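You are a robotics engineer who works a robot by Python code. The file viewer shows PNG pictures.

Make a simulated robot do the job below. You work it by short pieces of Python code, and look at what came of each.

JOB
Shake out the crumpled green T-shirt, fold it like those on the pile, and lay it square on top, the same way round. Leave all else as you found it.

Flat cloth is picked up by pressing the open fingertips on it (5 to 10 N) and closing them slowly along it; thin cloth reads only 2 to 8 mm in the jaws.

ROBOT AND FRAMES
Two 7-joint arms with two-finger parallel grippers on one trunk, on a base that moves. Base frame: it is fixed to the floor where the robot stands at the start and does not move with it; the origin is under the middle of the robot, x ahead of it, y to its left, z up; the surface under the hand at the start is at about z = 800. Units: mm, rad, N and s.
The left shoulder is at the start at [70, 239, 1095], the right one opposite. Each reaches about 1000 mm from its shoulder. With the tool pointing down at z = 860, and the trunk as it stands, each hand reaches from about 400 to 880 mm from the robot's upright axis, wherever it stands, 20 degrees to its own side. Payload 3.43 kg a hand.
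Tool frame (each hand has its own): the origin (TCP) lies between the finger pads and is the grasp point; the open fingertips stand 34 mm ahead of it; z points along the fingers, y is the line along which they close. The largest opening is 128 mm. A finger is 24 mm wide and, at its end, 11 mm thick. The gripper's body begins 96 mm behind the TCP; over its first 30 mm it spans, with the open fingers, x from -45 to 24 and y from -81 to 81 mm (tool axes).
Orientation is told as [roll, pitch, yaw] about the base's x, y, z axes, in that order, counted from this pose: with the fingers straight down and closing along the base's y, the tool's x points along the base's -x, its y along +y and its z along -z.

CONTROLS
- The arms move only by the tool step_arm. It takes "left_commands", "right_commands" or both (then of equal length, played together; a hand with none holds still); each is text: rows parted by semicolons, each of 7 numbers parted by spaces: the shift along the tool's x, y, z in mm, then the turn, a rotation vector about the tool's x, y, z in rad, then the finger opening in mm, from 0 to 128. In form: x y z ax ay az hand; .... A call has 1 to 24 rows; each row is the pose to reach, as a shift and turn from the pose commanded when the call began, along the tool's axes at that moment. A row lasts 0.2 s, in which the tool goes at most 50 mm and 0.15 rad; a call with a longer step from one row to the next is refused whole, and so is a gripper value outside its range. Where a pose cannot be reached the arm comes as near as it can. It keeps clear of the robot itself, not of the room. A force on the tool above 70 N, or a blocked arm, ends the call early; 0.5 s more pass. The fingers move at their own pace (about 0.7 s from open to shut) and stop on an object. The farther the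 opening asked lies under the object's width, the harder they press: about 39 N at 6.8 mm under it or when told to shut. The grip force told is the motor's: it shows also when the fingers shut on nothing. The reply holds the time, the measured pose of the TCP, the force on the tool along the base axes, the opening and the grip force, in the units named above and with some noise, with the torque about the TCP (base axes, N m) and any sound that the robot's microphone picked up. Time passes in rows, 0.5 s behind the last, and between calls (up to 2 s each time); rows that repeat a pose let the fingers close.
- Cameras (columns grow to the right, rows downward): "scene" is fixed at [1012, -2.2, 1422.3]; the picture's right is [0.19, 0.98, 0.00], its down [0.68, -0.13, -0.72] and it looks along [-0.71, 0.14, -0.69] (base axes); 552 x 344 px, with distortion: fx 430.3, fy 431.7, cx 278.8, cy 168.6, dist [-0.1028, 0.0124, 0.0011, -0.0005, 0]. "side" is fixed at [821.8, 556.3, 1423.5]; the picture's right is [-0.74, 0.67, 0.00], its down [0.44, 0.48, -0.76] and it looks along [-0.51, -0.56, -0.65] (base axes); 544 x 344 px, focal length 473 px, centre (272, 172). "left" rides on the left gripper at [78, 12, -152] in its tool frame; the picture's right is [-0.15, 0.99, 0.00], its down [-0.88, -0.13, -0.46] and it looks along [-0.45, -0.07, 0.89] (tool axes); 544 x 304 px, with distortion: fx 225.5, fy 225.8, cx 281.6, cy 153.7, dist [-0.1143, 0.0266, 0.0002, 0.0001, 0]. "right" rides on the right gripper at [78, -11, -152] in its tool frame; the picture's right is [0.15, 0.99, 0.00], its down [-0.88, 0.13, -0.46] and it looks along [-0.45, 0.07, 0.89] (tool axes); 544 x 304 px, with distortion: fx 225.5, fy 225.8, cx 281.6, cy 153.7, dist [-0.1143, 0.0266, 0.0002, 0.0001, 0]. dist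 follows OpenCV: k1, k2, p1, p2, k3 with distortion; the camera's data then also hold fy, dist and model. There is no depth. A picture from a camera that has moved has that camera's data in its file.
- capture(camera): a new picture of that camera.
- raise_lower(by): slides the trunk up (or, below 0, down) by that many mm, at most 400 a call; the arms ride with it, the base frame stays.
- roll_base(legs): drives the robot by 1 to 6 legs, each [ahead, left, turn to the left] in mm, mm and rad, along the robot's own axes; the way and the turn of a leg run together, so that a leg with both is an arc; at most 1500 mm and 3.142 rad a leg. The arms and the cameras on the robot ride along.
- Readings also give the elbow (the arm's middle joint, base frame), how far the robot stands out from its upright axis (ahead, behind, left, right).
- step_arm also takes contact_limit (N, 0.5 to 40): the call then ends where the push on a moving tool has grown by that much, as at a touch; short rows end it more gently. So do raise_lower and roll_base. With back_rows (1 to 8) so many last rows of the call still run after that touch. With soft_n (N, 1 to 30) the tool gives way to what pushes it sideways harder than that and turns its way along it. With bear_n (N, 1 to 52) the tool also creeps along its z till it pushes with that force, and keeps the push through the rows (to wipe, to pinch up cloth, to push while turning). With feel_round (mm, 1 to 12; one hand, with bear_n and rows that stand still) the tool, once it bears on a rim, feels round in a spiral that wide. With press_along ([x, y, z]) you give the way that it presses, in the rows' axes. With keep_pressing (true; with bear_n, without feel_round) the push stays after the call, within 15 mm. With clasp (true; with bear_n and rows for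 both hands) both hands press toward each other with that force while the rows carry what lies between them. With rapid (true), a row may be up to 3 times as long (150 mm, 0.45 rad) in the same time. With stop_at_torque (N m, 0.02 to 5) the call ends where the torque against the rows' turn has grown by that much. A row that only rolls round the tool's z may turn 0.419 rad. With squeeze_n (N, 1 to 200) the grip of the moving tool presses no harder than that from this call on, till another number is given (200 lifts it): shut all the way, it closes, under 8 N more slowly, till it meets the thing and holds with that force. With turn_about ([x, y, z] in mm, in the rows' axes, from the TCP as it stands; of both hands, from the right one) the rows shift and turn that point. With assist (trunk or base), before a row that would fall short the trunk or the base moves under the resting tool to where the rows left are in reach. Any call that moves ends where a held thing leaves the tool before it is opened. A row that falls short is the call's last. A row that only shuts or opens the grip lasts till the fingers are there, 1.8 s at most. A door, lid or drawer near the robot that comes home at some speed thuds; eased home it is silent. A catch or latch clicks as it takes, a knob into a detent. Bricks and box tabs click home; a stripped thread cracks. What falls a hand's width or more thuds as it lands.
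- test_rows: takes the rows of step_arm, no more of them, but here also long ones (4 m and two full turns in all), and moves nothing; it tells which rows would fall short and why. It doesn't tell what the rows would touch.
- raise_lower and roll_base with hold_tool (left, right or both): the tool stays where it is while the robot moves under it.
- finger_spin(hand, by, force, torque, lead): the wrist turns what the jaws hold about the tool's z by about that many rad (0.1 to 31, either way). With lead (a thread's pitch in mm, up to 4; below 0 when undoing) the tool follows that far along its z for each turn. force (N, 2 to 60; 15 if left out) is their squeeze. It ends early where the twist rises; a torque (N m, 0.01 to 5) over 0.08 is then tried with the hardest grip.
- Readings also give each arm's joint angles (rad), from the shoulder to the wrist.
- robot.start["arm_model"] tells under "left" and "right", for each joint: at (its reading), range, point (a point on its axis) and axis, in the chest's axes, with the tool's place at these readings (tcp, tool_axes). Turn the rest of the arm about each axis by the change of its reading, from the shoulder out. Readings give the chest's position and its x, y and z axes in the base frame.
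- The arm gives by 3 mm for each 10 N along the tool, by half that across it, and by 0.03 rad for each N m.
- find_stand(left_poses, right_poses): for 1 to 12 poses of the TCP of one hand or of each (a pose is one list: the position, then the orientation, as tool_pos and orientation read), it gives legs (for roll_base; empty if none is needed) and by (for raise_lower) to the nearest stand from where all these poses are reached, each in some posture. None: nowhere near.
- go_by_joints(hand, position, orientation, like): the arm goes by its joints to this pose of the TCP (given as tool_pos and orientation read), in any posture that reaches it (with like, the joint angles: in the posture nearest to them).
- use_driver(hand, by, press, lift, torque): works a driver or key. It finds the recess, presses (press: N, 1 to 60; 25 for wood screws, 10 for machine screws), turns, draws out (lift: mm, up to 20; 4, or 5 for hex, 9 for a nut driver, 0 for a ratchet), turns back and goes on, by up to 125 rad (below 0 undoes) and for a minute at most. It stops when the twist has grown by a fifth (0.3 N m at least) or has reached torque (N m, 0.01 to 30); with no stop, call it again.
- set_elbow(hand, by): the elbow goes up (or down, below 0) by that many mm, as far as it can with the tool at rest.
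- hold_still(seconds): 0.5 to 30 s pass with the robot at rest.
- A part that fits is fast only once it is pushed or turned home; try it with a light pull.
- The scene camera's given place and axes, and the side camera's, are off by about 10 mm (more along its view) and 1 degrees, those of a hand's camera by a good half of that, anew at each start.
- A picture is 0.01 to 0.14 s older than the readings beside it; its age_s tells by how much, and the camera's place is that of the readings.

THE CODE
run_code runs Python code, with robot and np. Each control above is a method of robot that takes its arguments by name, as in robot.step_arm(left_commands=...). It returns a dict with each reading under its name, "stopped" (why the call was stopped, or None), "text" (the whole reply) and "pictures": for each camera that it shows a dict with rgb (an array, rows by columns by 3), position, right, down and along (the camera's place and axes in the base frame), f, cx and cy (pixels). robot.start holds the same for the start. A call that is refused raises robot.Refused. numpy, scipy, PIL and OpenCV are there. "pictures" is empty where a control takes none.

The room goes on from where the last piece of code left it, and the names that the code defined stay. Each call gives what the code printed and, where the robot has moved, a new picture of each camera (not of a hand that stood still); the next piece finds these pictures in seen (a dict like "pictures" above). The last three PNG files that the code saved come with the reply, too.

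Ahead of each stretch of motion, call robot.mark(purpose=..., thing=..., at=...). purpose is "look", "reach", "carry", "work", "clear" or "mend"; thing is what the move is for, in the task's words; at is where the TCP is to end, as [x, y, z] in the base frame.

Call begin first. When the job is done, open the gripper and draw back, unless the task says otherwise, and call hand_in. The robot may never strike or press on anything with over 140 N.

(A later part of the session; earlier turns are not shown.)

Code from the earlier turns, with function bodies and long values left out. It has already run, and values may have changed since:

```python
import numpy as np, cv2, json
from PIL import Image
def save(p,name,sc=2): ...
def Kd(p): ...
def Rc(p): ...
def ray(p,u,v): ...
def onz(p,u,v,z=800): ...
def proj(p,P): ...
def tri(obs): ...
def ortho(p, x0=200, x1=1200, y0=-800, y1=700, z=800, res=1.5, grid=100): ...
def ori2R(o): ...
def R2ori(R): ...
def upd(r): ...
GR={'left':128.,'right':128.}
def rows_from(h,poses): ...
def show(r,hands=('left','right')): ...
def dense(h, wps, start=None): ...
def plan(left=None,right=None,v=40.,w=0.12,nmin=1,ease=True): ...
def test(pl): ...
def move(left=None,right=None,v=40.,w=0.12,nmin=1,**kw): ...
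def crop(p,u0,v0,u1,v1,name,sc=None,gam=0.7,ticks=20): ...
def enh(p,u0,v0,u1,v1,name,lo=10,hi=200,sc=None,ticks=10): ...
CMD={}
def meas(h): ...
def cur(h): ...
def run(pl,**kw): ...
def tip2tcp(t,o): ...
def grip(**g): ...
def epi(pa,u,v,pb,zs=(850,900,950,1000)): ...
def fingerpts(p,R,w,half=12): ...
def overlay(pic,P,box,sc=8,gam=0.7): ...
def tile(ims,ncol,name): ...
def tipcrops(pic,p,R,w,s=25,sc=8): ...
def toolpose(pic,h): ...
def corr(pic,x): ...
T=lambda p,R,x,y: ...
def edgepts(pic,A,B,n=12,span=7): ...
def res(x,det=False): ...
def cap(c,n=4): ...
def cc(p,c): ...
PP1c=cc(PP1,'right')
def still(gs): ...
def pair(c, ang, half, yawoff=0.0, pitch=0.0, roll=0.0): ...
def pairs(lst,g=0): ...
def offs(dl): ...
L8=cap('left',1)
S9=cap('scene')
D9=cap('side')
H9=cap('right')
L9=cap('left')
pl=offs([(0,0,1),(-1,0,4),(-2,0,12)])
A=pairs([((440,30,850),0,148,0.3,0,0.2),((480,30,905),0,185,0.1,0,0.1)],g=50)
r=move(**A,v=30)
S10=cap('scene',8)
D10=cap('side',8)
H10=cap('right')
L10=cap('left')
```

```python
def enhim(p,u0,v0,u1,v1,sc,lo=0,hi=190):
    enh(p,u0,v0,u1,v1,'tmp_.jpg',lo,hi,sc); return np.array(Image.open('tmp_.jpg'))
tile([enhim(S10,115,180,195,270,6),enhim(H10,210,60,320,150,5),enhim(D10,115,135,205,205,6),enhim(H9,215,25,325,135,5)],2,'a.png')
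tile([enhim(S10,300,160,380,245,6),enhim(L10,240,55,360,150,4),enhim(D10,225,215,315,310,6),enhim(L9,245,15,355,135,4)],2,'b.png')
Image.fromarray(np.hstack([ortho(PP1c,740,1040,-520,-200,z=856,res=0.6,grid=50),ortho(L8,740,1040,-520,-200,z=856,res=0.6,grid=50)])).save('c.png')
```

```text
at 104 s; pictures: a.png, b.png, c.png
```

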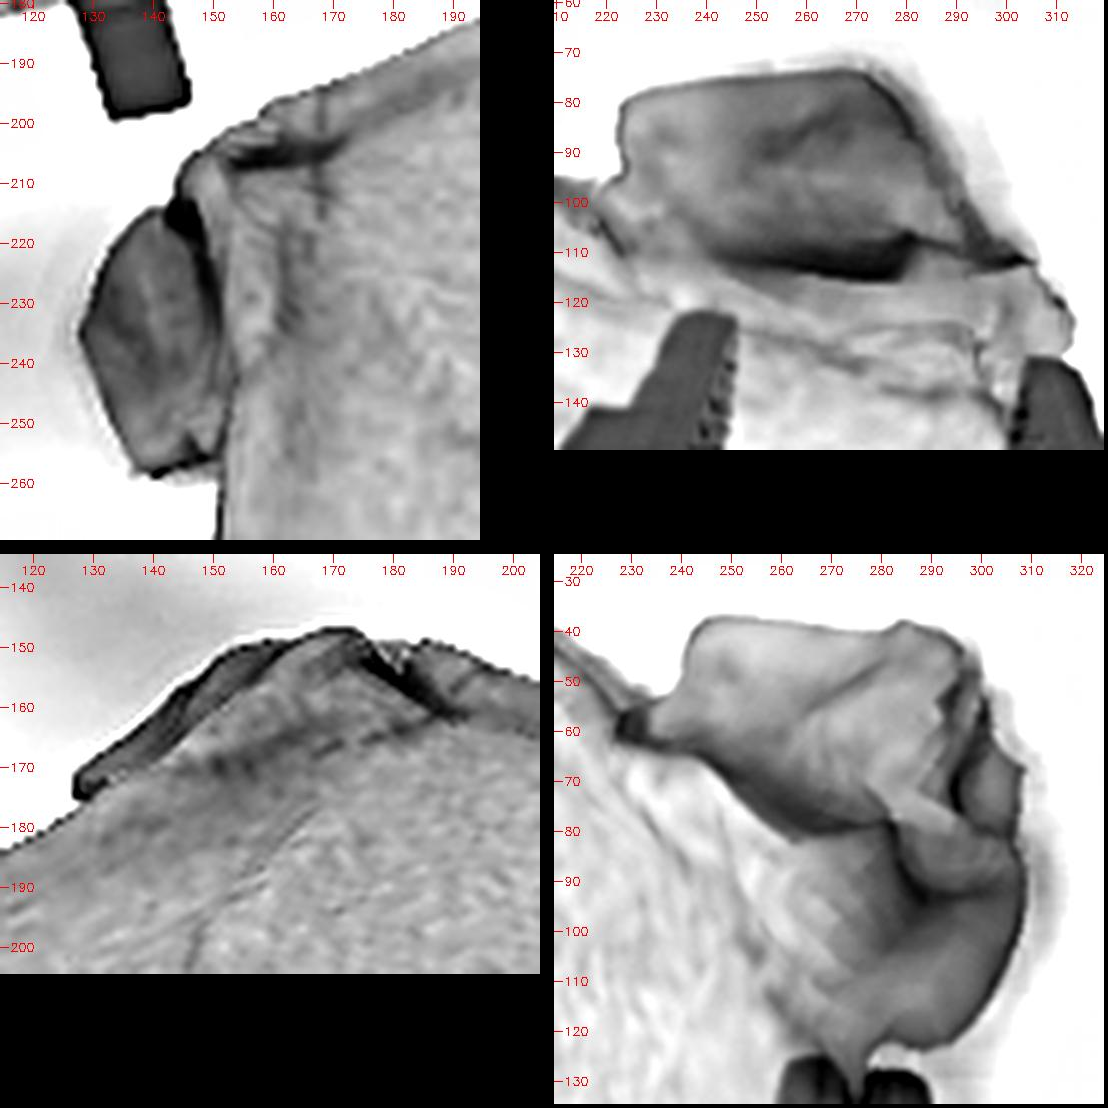

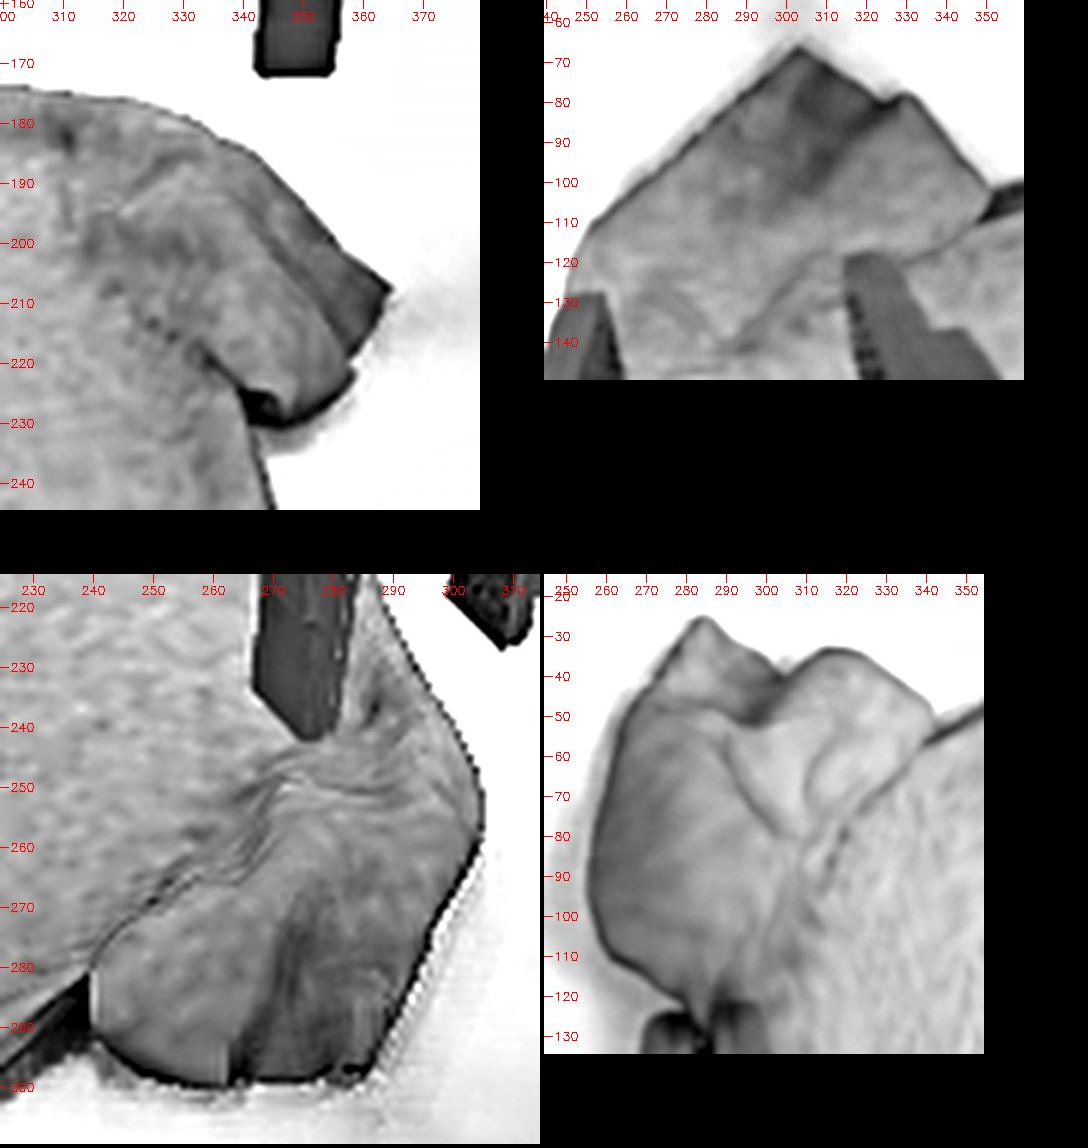

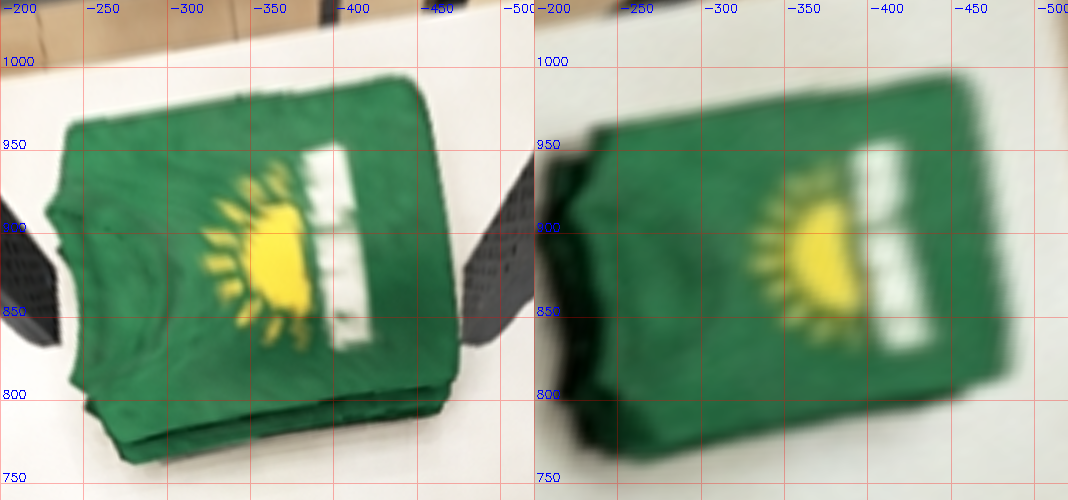

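```python
def tw(left,right,shift=(0,0,0)):
    a={}
    for h,l in(('left',left),('right',right)):
        if l: a[h+'_commands']=rows_from(h,[(tip2tcp(t,o)-np.array(shift),ori2R(o),50) for t,o in l])
    r=robot.test_rows(**a); print(shift,r['text'])
Lr=[((490,100,900),(0,0,-0.8)),((505,-100,880),(0,0,0)),((505,-168,803),(0,0,0)),((505,-74,890),(-0.2,0,0)),((505,15,825),(-0.4,0,0)),((505,15,900),(0,0,0)),((520,225,880),(0,0,0)),((520,230,803),(0,0,0)),((500,118,920),(0,0,0)),((490,-5,830),(0.2,0,0))]
Rr=[((620,-180,900),(0,-0.1,0.8)),((820,-125,880),(0,-0.2,0)),((820,-120,803),(0,-0.2,0)),((820,-74,850),(-0.35,-0.2,0)),((820,-25,822),(-0.7,-0.25,0)),((820,0,900),(0,-0.2,0)),((820,165,880),(0,-0.25,0)),((820,165,803),(0,-0.25,0)),((820,118,850),(0.35,-0.2,0)),((820,68,822),(0.7,-0.2,0))]
for sh in [(0,0,0),(90,20,0),(90,20,-100),(130,30,0)]:
    tw(Lr,Rr,sh)
```

```text
(0, 0, 0) right hand would fall short: row 4, 5, 6, 7, 8, 9, 10 (row 4: the arm would meet the other arm; short by 24.0 mm and 0.105 rad; the last pose is in reach with the trunk moved by -50.0 mm; with assist the robot looks for a place from which the rows are in reach)
(90, 20, 0) right hand would fall short: row 5 (row 5: the arm is stretched; short by 4.0 mm and 0.017 rad; another posture of the arm reaches the last pose; with assist the robot looks for a place from which the rows are in reach)
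(90, 20, -100) every row is in reach
(130, 30, 0) every row is in reach
at 104 s; pictures: scene, side
```

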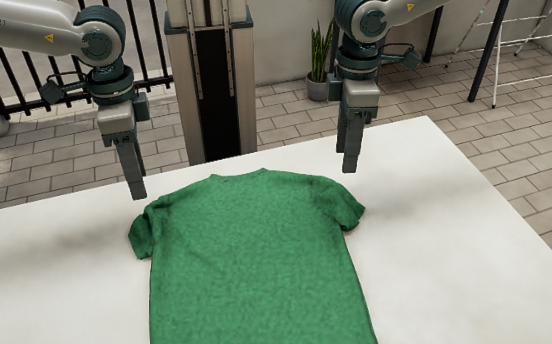

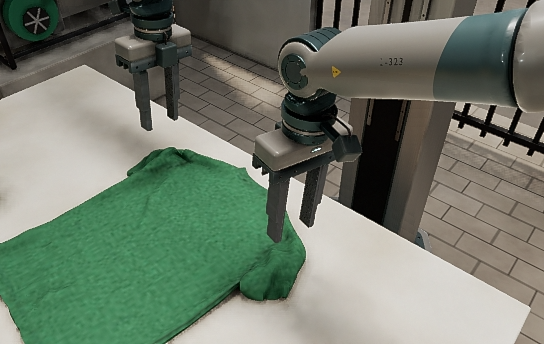

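```python
print('column collar corner',tri([(S10,253,23),(D10,440,74)]),tri([(S10,167,30),(D10,359,38)]))
Rr2=[(t,(o[0],o[1]+0.1,o[2])) for t,o in Rr]
tw(Lr,Rr2,(140,10,0))
def pr(c,half,yawoff,pitch,roll):
    e=np.array([0,1,0]);c=np.array(c,float)
    return (c+half*e,(roll,pitch,-np.pi/2-yawoff)),(c-half*e,(-roll,pitch,np.pi/2+yawoff))
A=[pr(*a) for a in [((420,22,880),75,0,-0.1,0),((415,22,803),75,0.3,-0.1,0),((600,22,1000),75,0.1,-0.1,0),((760,22,900),75,0,-0.1,-0.2),((810,22,835),75,-0.3,-0.1,-0.4)]]
tw([a[0] for a in A],[a[1] for a in A],(140,10,0))
```

```text
column collar corner (array([-49.67136038, 119.7883564 , 928.05604014]), [3.1, 3.1]) (array([ -50.14016758, -106.61344409,  929.43747523]), [2.6, 2.6])
(140, 10, 0) every row is in reach
(140, 10, 0) left hand would fall short: row 1 (row 1: joint 4 at its end (1 is at the shoulder); short by 31.0 mm and 0.017 rad; another posture of the arm reaches the last pose; with assist the robot looks for a place from which the rows are in reach)
at 104 s; pictures: scene, side
```

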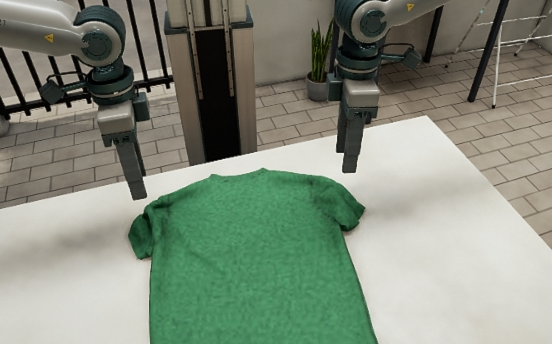

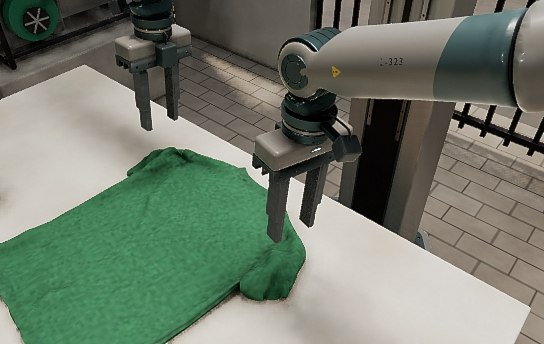

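```python
robot.mark(purpose="reach",thing="right side of the green T-shirt (sleeve and hem corner)",at=[505,-165,905])
r=upd(robot.roll_base(legs=[[130,10,0]])); CMD.clear(); show(r); print(r['robot x, y, heading'])
oL=(0,0,0.1); oR=(0,-0.12,0)
pl=plan(left=[(tip2tcp((530,40,905),oL),(0,0,-0.75),55),(tip2tcp((505,-168,865),oL),oL,55)],right=[(tip2tcp((740,-150,900),oR),(-0.04,-0.08,0.8),50),(tip2tcp((820,-138,860),oR),oR,44)],v=42,w=0.13)
test(pl); r=run(pl); show(r)
S11=cap('scene');D11=cap('side');H11=cap('right');L11=cap('left')
Image.fromarray(np.hstack([ortho(L11,380,640,-280,-40,z=812,res=0.45,grid=20),ortho(H11,700,960,-260,-20,z=808,res=0.45,grid=20)])).save('a.png')
tile([enhim(L11,200,40,380,220,3),enhim(H11,200,20,380,200,3)],2,'b.png')
```

```text
t 105.7 stopped None
  left [605.6, 226.3, 933.2] [0.095, -0.009, -1.671] F [0.0, 0.7, 0.4] w 50.2 g 0.1 elb [513.9, 535.4, 1301.9]
  right [603.7, -144.3, 931.7] [-0.103, 0.003, 1.668] F [1.0, 0.4, 0.0] w 50.1 g 0.1 elb [560.6, -461.8, 1296.8]
[125.7, 13.2, -0.006]
15 rows: every row is in reach
t 110.4 stopped None
  left [501.4, -167.1, 901.9] [0.001, -0.001, 0.097] F [0.1, 0.6, -0.5] w 54.8 g 0.1 elb [582.7, 159.0, 1155.1]
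  right [815.7, -139.1, 895.8] [0.004, -0.121, 0.0] F [0.1, 0.0, -0.6] w 44.3 g 0.1 elb [587.1, -391.6, 1243.1]
  > left joints allow a turn about the tool's z of: [5.061, -1.222]
  > right joints allow a turn about the tool's z of: [2.094, -4.014]
at 110 s; pictures: scene, right, left, side, a.png, b.png
```

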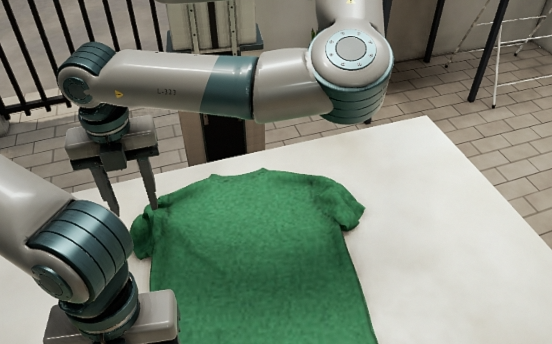

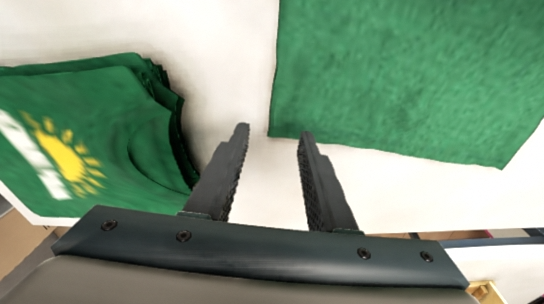

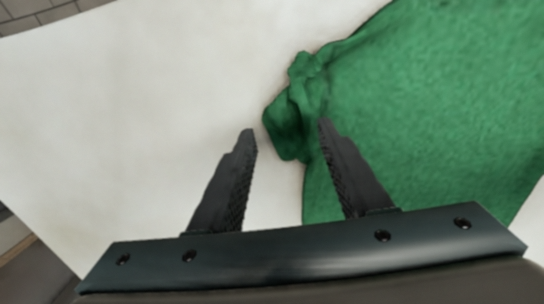

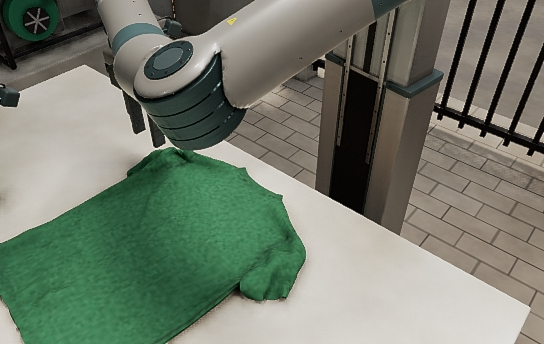

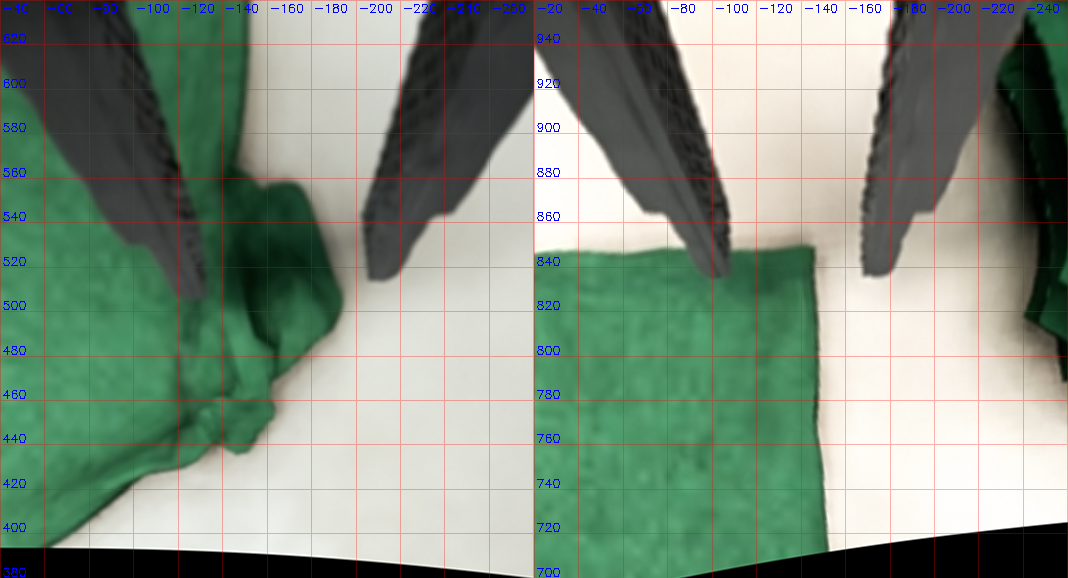

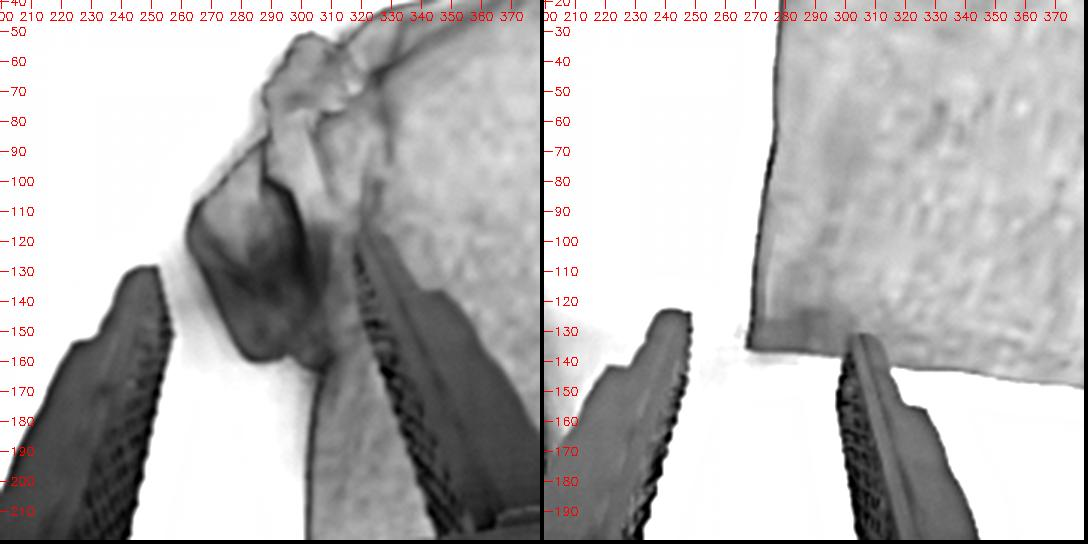

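```python
L11=cap('left',12)
def oen(p,x0,x1,y0,y1,z,res,lo=10,hi=170,grid=20):
    q=dict(p); g=p['rgb'][...,1].astype(float); g=np.clip((g-lo)/(hi-lo),0,1)
    g=np.clip(g+1.2*(g-cv2.GaussianBlur(g,(0,0),2)),0,1); q['rgb']=np.repeat((g*255).astype(np.uint8)[...,None],3,2)
    return ortho(q,x0,x1,y0,y1,z,res,grid)
tile([oen(p,400,590,-220,-80,818,0.36,0,hi) for p,hi in((L11,130),(H10,200),(S10,160),(D10,150),(S11,160))],3,'a.png')
```

```text
at 110 s; pictures: a.png
```

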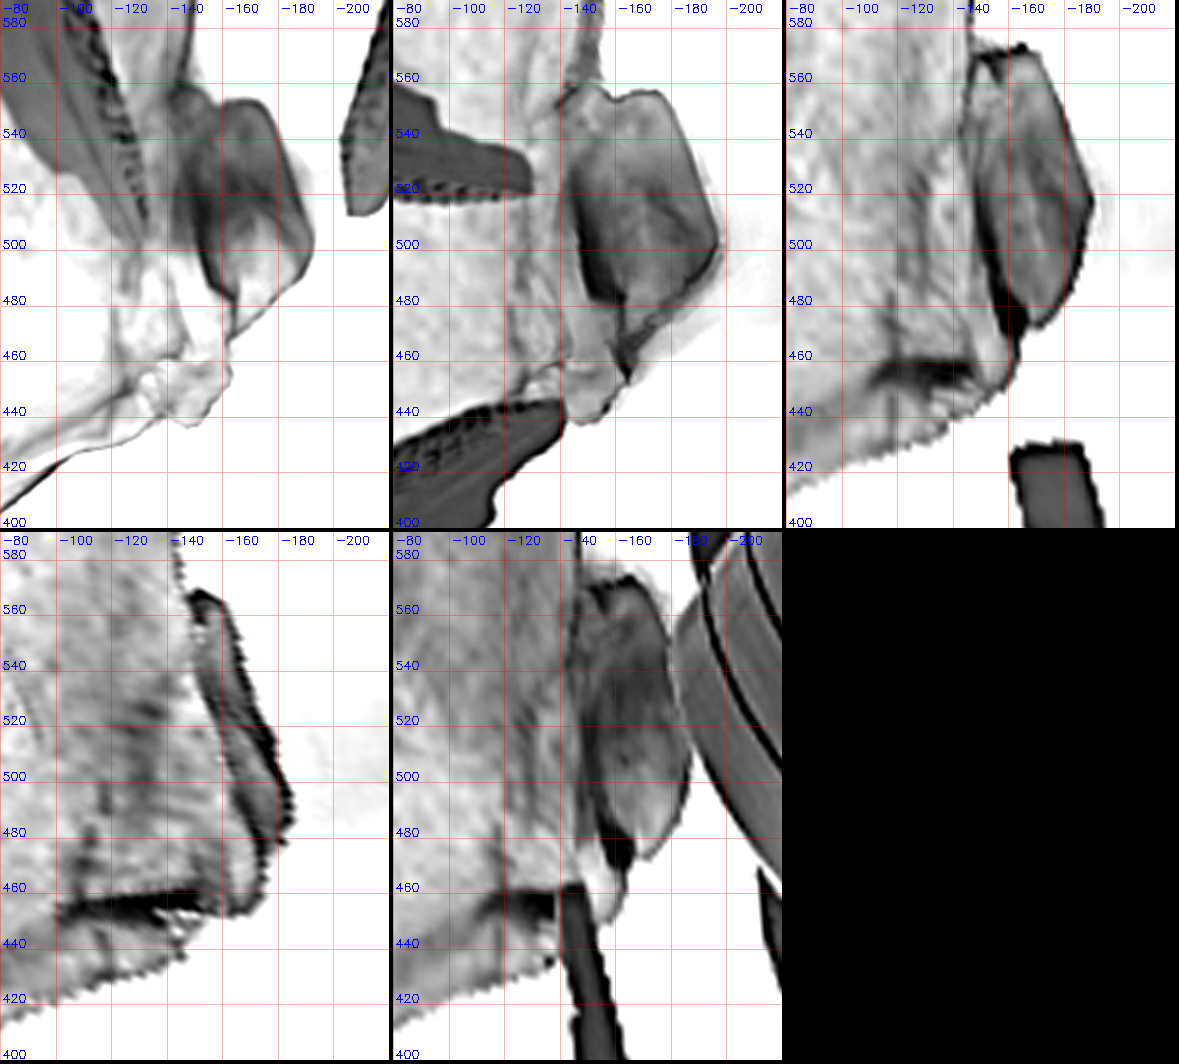

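```python
def pinch(spec,bear=5,n=6,sq=14):
    # spec: hand -> (opening, sign along tool y of the finger that stays still [0: none], fraction)
    a={h+'_commands':still([w]*3) for h,(w,sg) in spec.items()}
    r=upd(robot.step_arm(**a,bear_n=bear)); show(r,list(spec))
    a={}
    for h,(w,sg) in spec.items():
        rows=[]
        for k in range(1,n+1):
            rows.append('0 %.2f 0 0 0 0 %.1f'%(sg*(w-3)/2*min(1,(k+0.7)/n),w*(1-k/n)))
        rows.append(rows[-1]); a[h+'_commands']='; '.join(rows)
    r=upd(robot.step_arm(**a,bear_n=bear,squeeze_n=sq)); CMD.clear()
    for h in spec: GR[h]=0
    show(r,list(spec)); return r
oL=(0,0,0.1); oR=(0,-0.1,0)
tL=np.array([506,-185,807.]); tR=np.array([826,-140,807.])
robot.mark(purpose="reach",thing="right side of the green T-shirt (sleeve and hem corner)",at=[float(x) for x in tip2tcp(tL,oL)])
r=run(plan(left=[(tip2tcp(tL+[0,0,30],oL),oL,42),(tip2tcp(tL,oL),oL,42)],right=[(tip2tcp(tR+[0,0,25],oR),oR,40),(tip2tcp(tR,oR),oR,40)],v=22)); show(r)
r=pinch({'left':(42,0.5),'right':(40,1)})
H12=cap('right');L12=cap('left'); tile([enhim(L12,200,40,380,220,3),enhim(H12,200,20,380,200,3)],2,'b.png')
```

```text
t 111.6 stopped None
  left [502.7, -181.8, 843.2] [0.002, 0.001, 0.097] F [-0.3, 0.3, -0.7] w 42.7 g 0.0 elb [562.9, 147.3, 1128.2]
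  right [822.4, -139.2, 841.3] [0.001, -0.098, 0.002] F [0.5, 0.1, -0.3] w 40.6 g 0.1 elb [584.7, -370.2, 1210.5]
  > left joints allow a turn about the tool's z of: [5.061, -1.396]
  > right joints allow a turn about the tool's z of: [2.094, -3.84]
t 112.5 stopped None
  left [503.4, -181.2, 838.7] [0.002, 0.001, 0.097] F [0.4, 0.3, -0.2] w 42.7 g 0.0 elb [564.3, 147.8, 1127.1]
  right [823.0, -138.9, 837.2] [0.003, -0.099, -0.001] F [-1.1, -0.2, 1.6] w 40.6 g 0.2 elb [587.7, -367.3, 1207.4]
  > left joints allow a turn about the tool's z of: [5.061, -1.396]
  > right joints allow a turn about the tool's z of: [2.094, -3.84]
t 116.0 stopped None
  left [503.2, -173.2, 837.9] [-0.003, 0.0, 0.097] F [-0.1, -0.7, 4.5] w 4.0 g 16.4 elb [565.7, 154.7, 1124.4]
  right [824.9, -120.3, 836.8] [0.001, -0.097, 0.0] F [-0.7, 1.9, 6.1] w 3.4 g 16.9 elb [586.9, -354.2, 1207.0]
  > left joints allow a turn about the tool's z of: [5.061, -1.396]
  > right joints allow a turn about the tool's z of: [2.094, -4.014]
at 116 s; pictures: scene, right, left, side, b.png
```

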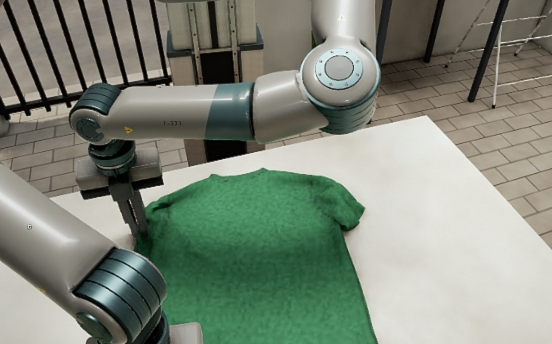

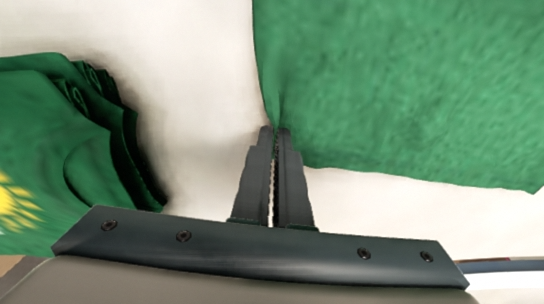

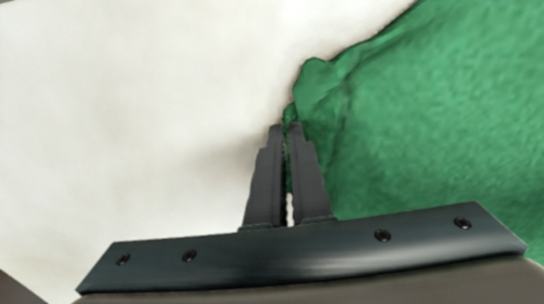

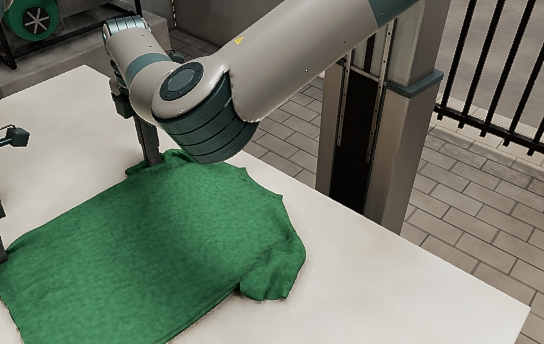

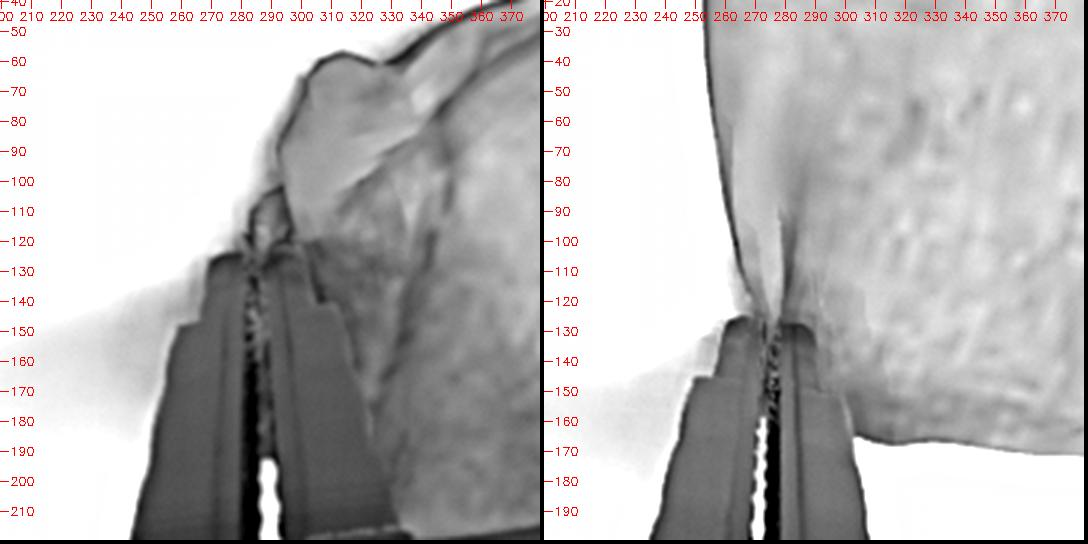

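```python
robot.mark(purpose="work",thing="right sleeve of the green T-shirt (pull straight)",at=[497,-213,860])
r=move(left=[(tip2tcp((502,-182,822),oL),oL,0),(tip2tcp((497,-213,824),oL),oL,0)],v=14)
S12=cap('scene',8);L12=cap('left',8)
tile([enhim(L12,200,20,400,220,3,0,140),enhim(S12,100,160,220,280,5,0,160)],2,'b.png')
Image.fromarray(ortho(S12,330,800,-300,350,z=808,res=0.65,grid=50)).save('a.png')
```

```text
t 117.5 stopped None
  left [496.1, -211.3, 859.1] [0.0, -0.001, 0.099] F [0.6, 0.6, 0.7] w 4.0 g 16.8 elb [556.2, 120.2, 1131.3]
  right [824.9, -120.3, 836.8] [0.001, -0.097, 0.001] F [-1.5, -0.1, 6.8] w 3.4 g 17.1 elb [589.8, -351.8, 1203.4]
  > left joints allow a turn about the tool's z of: [5.061, -1.222]
at 117 s; pictures: scene, left, side, b.png, a.png
```

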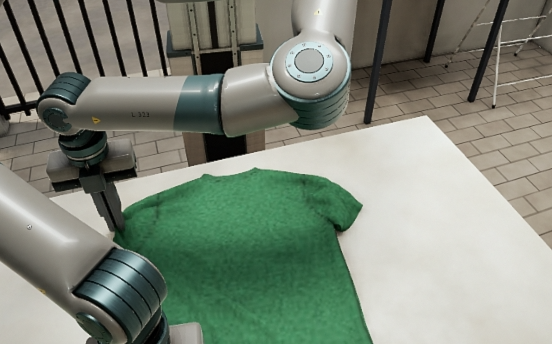

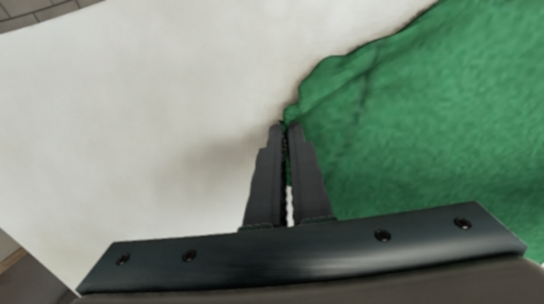

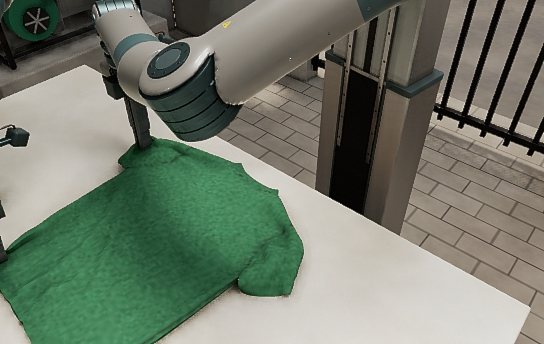

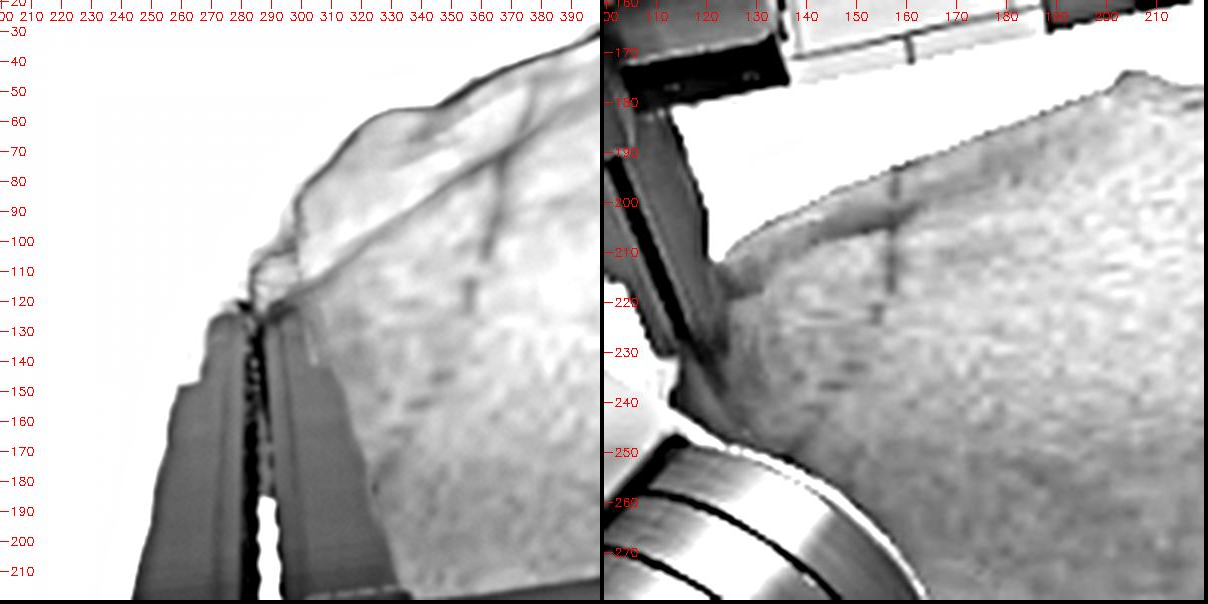

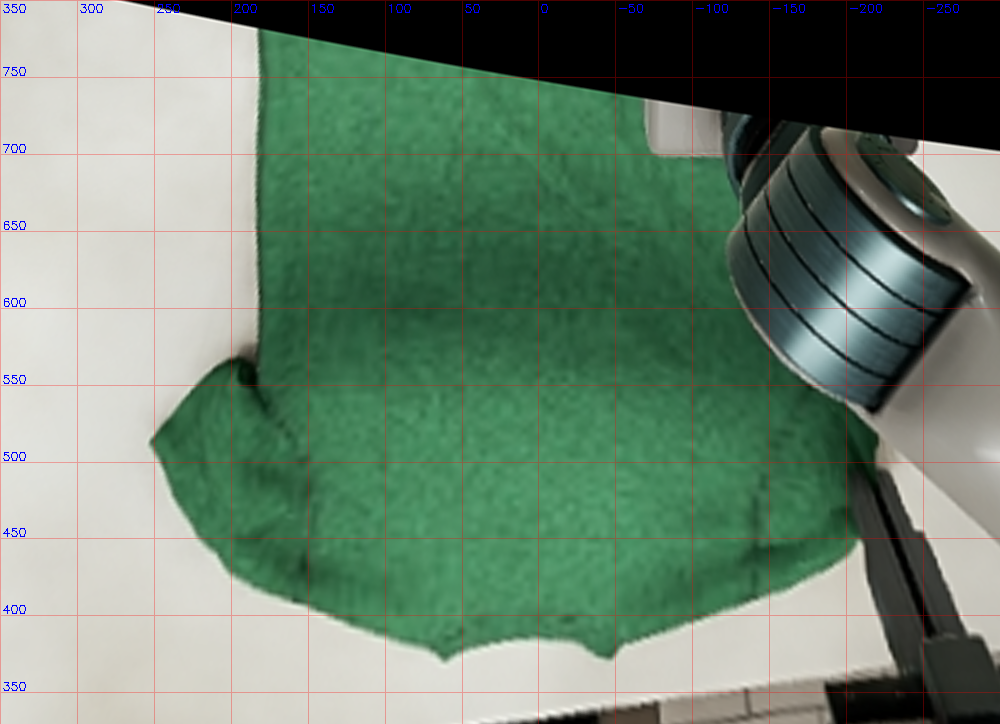

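```python
def gmask(rgb):
    a=rgb.astype(float); return (a[...,1]>1.22*a[...,0]+4)&(a[...,1]>1.12*a[...,2])
def edges(p,xs,z=807,y0=-300,y1=320):
    ys=np.arange(y0,y1,1.0); out=[]
    for x in xs:
        uv=proj(p,np.stack([np.full_like(ys,x),ys,np.full_like(ys,z)],1)).astype(np.float32)
        c=cv2.remap(p['rgb'],uv[None,:,0],uv[None,:,1],cv2.INTER_LINEAR)[0]
        m=gmask(c); d=np.diff(np.r_[0,m,0].astype(int)); a=np.where(d==1)[0]; b=np.where(d==-1)[0]
        out.append((x,[(int(ys[i]),int(ys[j-1])) for i,j in zip(a,b) if j-i>8]))
    return out
D12=cap('side',8);H12=cap('right')
for nm,p in(('scene',S12),('side',D12),('right',H12),('left',L12)):
    print(nm,edges(p,[420,580,620,680,740,780,830]))
Image.fromarray(ortho(D12,330,900,-300,350,z=808,res=0.65,grid=50)).save('a.png')
```

```text
scene [(420, [(-167, 188)]), (580, [(-144, 182)]), (620, [(-129, 182)]), (680, [(-127, 183)]), (740, [(-48, 181)]), (780, [(172, 182)]), (830, [])]
side [(420, [(-165, 177)]), (580, [(-177, 180)]), (620, [(-171, 182)]), (680, [(-162, 184)]), (740, [(-150, 162)]), (780, [(-143, 127)]), (830, [(-101, 83)])]
right [(420, []), (580, []), (620, []), (680, []), (740, [(-149, 98)]), (780, [(-300, -292), (-138, 137)]), (830, [(-300, -286), (-276, -255), (-105, 183)])]
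left [(420, [(-122, 13)]), (580, [(-169, 98)]), (620, [(-155, -147), (39, 120)]), (680, [(116, 153)]), (740, [(175, 186)]), (780, []), (830, [])]
at 117 s; pictures: a.png
```

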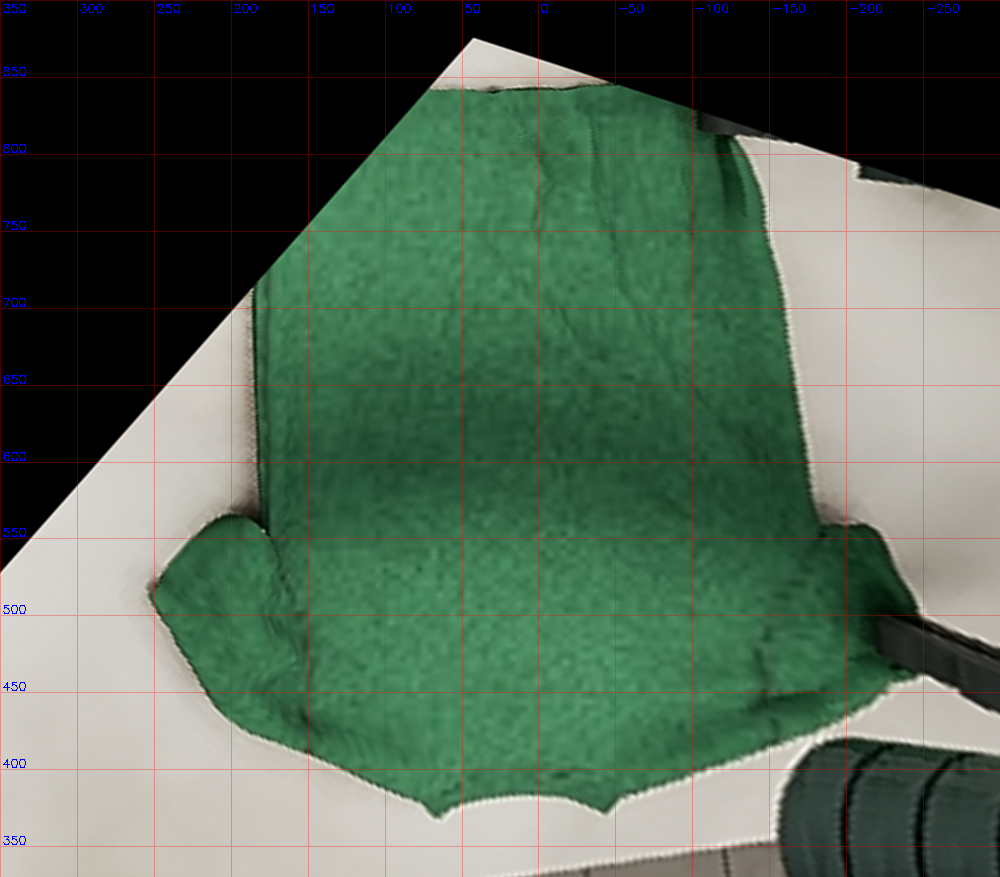

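```python
def W_(l,g=0): return [(tip2tcp(t,o),o,g) for t,o in l]
Lw=W_([((497,-170,868),(-0.05,0,0.08)),((497,-88,905),(-0.2,0,0.03)),((497,-15,870),(-0.35,0,-0.03)),((497,33,828),(-0.45,0,-0.08))])
Rw=W_([((826,-108,828),(-0.1,-0.1,0)),((827,-80,846),(-0.35,-0.1,0)),((827,-55,836),(-0.58,-0.12,0)),((827,-42,822),(-0.7,-0.12,0))])
pl=plan(left=Lw,right=Rw,v=24,w=0.08); test(pl)
robot.mark(purpose="work",thing="right side of the green T-shirt (fold over)",at=[float(x) for x in Lw[-1][0]])
r=run(pl); show(r)
S13=cap('scene',6);D13=cap('side',6);H13=cap('right');L13=cap('left')
Image.fromarray(ortho(S13,330,800,-300,350,z=812,res=0.65,grid=50)).save('a.png')
Image.fromarray(ortho(D13,330,900,-300,350,z=812,res=0.65,grid=50)).save('b.png')
for nm,p in(('scene',S13),('side',D13),('right',H13),('left',L13)):
    print(nm,edges(p,[410,450,500,580,620,680,740,780,830],z=812))
```

```text
15 rows: every row is in reach
t 121.7 stopped None
  left [496.6, 46.9, 859.0] [-0.448, 0.002, -0.079] F [0.3, -0.1, -0.6] w 4.1 g 16.5 elb [499.8, 483.0, 1130.0]
  right [825.4, -17.1, 846.1] [-0.698, -0.125, 0.0] F [0.6, -0.5, -0.2] w 3.3 g 16.8 elb [567.1, -64.5, 1167.8]
  > left joints allow a turn about the tool's z of: [5.411, -2.443]
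  > right joints allow a turn about the tool's z of: [2.094, -3.84]
scene [(410, [(-71, -39)]), (450, [(-76, -13), (166, 214)]), (500, [(-78, 19), (191, 242)]), (580, [(-78, 70)]), (620, [(-77, 92)]), (680, [(-77, 118), (129, 137)]), (740, [(-61, 0)]), (780, [(160, 180)]), (830, [])]
side [(410, [(-59, -26), (62, 145)]), (450, [(54, 216)]), (500, [(-79, 246)]), (580, [(-75, 185)]), (620, [(-74, 185)]), (680, [(-68, 187)]), (740, [(-50, 166)]), (780, [(-2, 131)]), (830, [(39, 86)])]
right [(410, []), (450, []), (500, []), (580, []), (620, []), (680, []), (740, [(-83, 102)]), (780, [(-84, 123)]), (830, [(-300, -276), (-249, -235), (-83, -65), (-28, 151)])]
left [(410, [(-69, 122)]), (450, [(-78, 198)]), (500, [(-78, 5), (41, 209)]), (580, [(-71, -46), (4, 14), (56, 130)]), (620, [(-5, 7)]), (680, []), (740, []), (780, []), (830, [])]
at 122 s; pictures: scene, right, left, side, a.png, b.png
```

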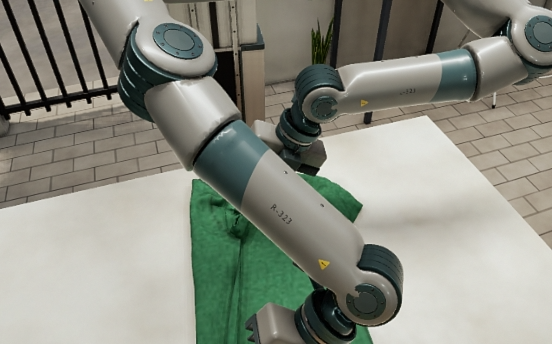

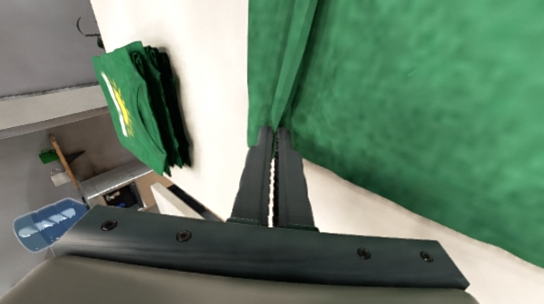

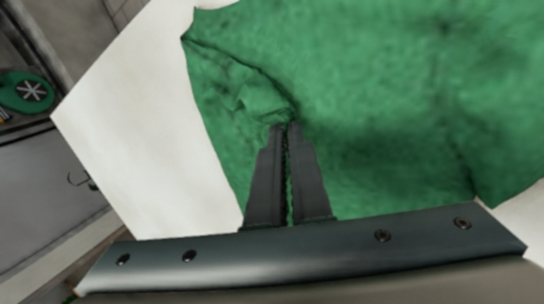

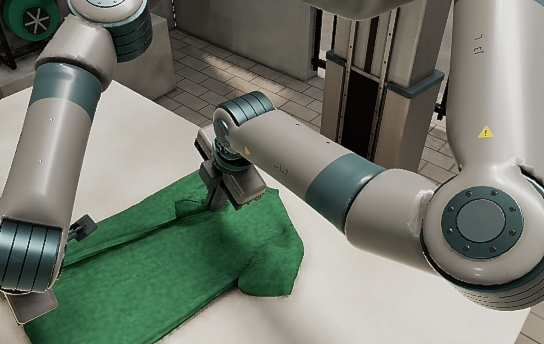

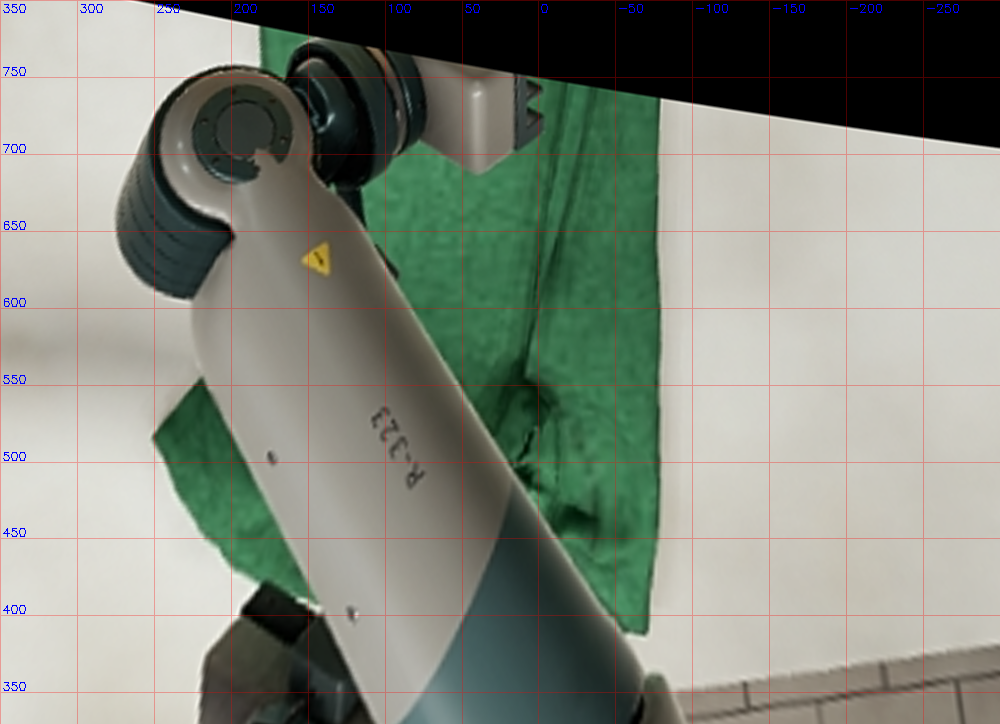

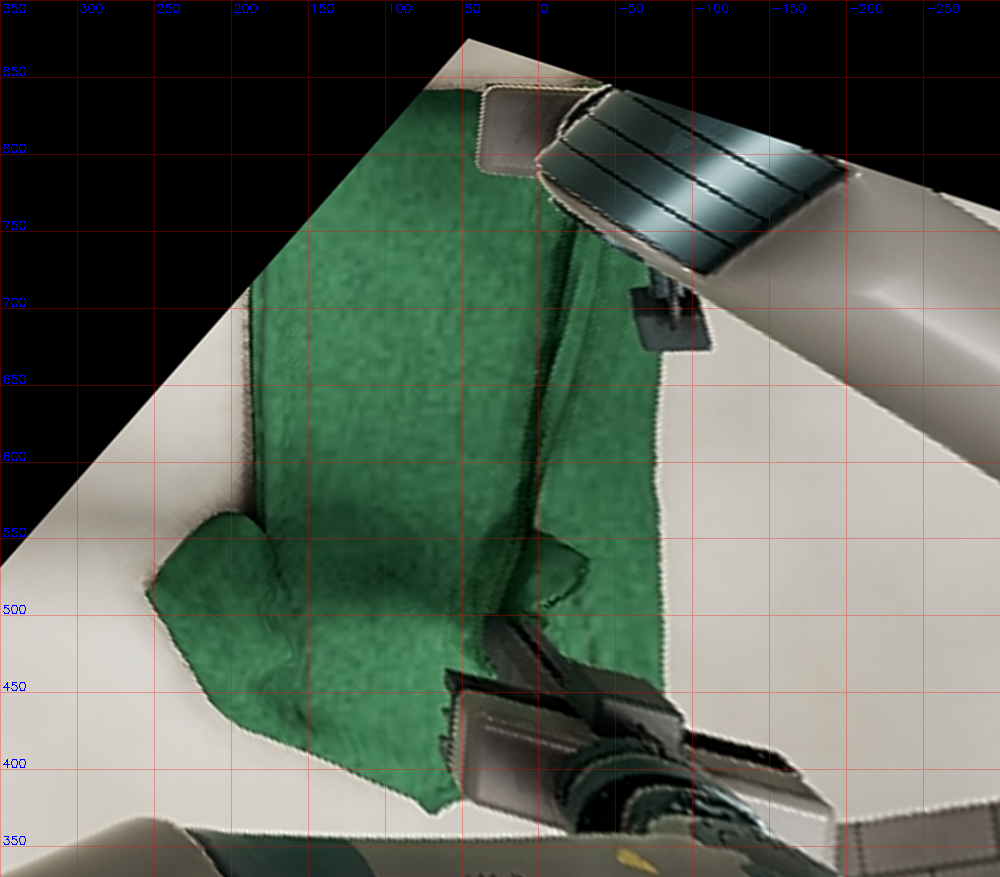

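```python
oL=(-0.5,0,-0.08); oR=(-0.75,-0.12,0)
r=run(plan(left=W_([((497,22,822),oL)]),right=W_([((827,-38,821),oR)]),v=12,nmin=2))
robot.mark(purpose="clear",thing="right side of the green T-shirt",at=[500,90,920])
def rel(h,steps):
    p,R=cur(h); return [(p+np.array(d,float),R,g) for d,g in steps]
pl={'left':rel('left',[((0,1,1),14),((0,4,4),26),((0,14,14),28),((0,28,34),28)]),'right':rel('right',[((0,1,2),14),((0,5,5),24),((0,17,13),24),((0,36,30),24)])}
r=run(pl)
oL=(0,0,-0.1); oR=(0,-0.12,0)
robot.mark(purpose="reach",thing="left side of the green T-shirt (sleeve and hem corner)",at=[510,235,900])
r=move(left=W_([((502,130,890),(-0.25,0,-0.08)),((510,238,868),oL)],45),right=W_([((825,70,880),(-0.35,-0.12,0)),((820,176,862),oR)],40),v=35)
S14=cap('scene',6);D14=cap('side',6);H14=cap('right');L14=cap('left')
Image.fromarray(ortho(S14,330,800,-300,350,z=812,res=0.65,grid=50)).save('a.png')
Image.fromarray(ortho(D14,330,900,-300,350,z=812,res=0.65,grid=50)).save('b.png')
Image.fromarray(np.hstack([ortho(L14,380,640,60,300,z=808,res=0.45,grid=20),ortho(H14,700,960,-100,240,z=808,res=0.6,grid=20)[:1].repeat(0,0).reshape(0,0,3)] if False else [ortho(L14,380,640,60,300,z=808,res=0.45,grid=20),ortho(H14,700,960,0,240,z=808,res=0.45,grid=20)])).save('c.png')
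for nm,p in(('scene',S14),('side',D14),('right',H14),('left',L14)):
    print(nm,edges(p,[410,450,500,580,620,680,740,780,830],z=810))
```

```text
t 127.9 stopped None
  left [508.9, 238.9, 904.7] [0.002, 0.003, -0.099] F [-0.1, 0.2, -0.5] w 45.2 g 0.1 elb [476.8, 563.7, 1228.2]
  right [812.5, 173.7, 895.2] [0.002, -0.122, 0.002] F [-0.2, 0.5, 0.1] w 39.4 g 0.0 elb [569.6, -94.6, 1159.6]
  > left joints allow a turn about the tool's z of: [4.712, -1.745]
  > right joints allow a turn about the tool's z of: [2.094, -4.014]
scene [(410, [(-71, 24)]), (450, [(-77, 86)]), (500, [(-79, 155)]), (580, [(-80, 181)]), (620, [(-78, 181)]), (680, [(-79, 157)]), (740, [(-56, 172)]), (780, []), (830, [])]
side [(410, [(-74, 44), (127, 149)]), (450, [(-82, 121), (167, 188)]), (500, [(-81, 246)]), (580, [(-80, 183)]), (620, [(-81, 184)]), (680, [(-83, 186)]), (740, [(-26, 165)]), (780, [(90, 129)]), (830, [(-76, -67), (25, 85)])]
right [(410, []), (450, []), (500, []), (580, []), (620, []), (680, []), (740, [(-82, 181)]), (780, [(-81, 180)]), (830, [(-79, 182)])]
left [(410, [(-73, 147)]), (450, [(-82, 215)]), (500, [(-81, 245)]), (580, [(-80, 125)]), (620, [(-81, 90), (165, 182)]), (680, []), (740, []), (780, []), (830, [])]
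at 128 s; pictures: scene, right, left, side, a.png, b.png, c.png
```

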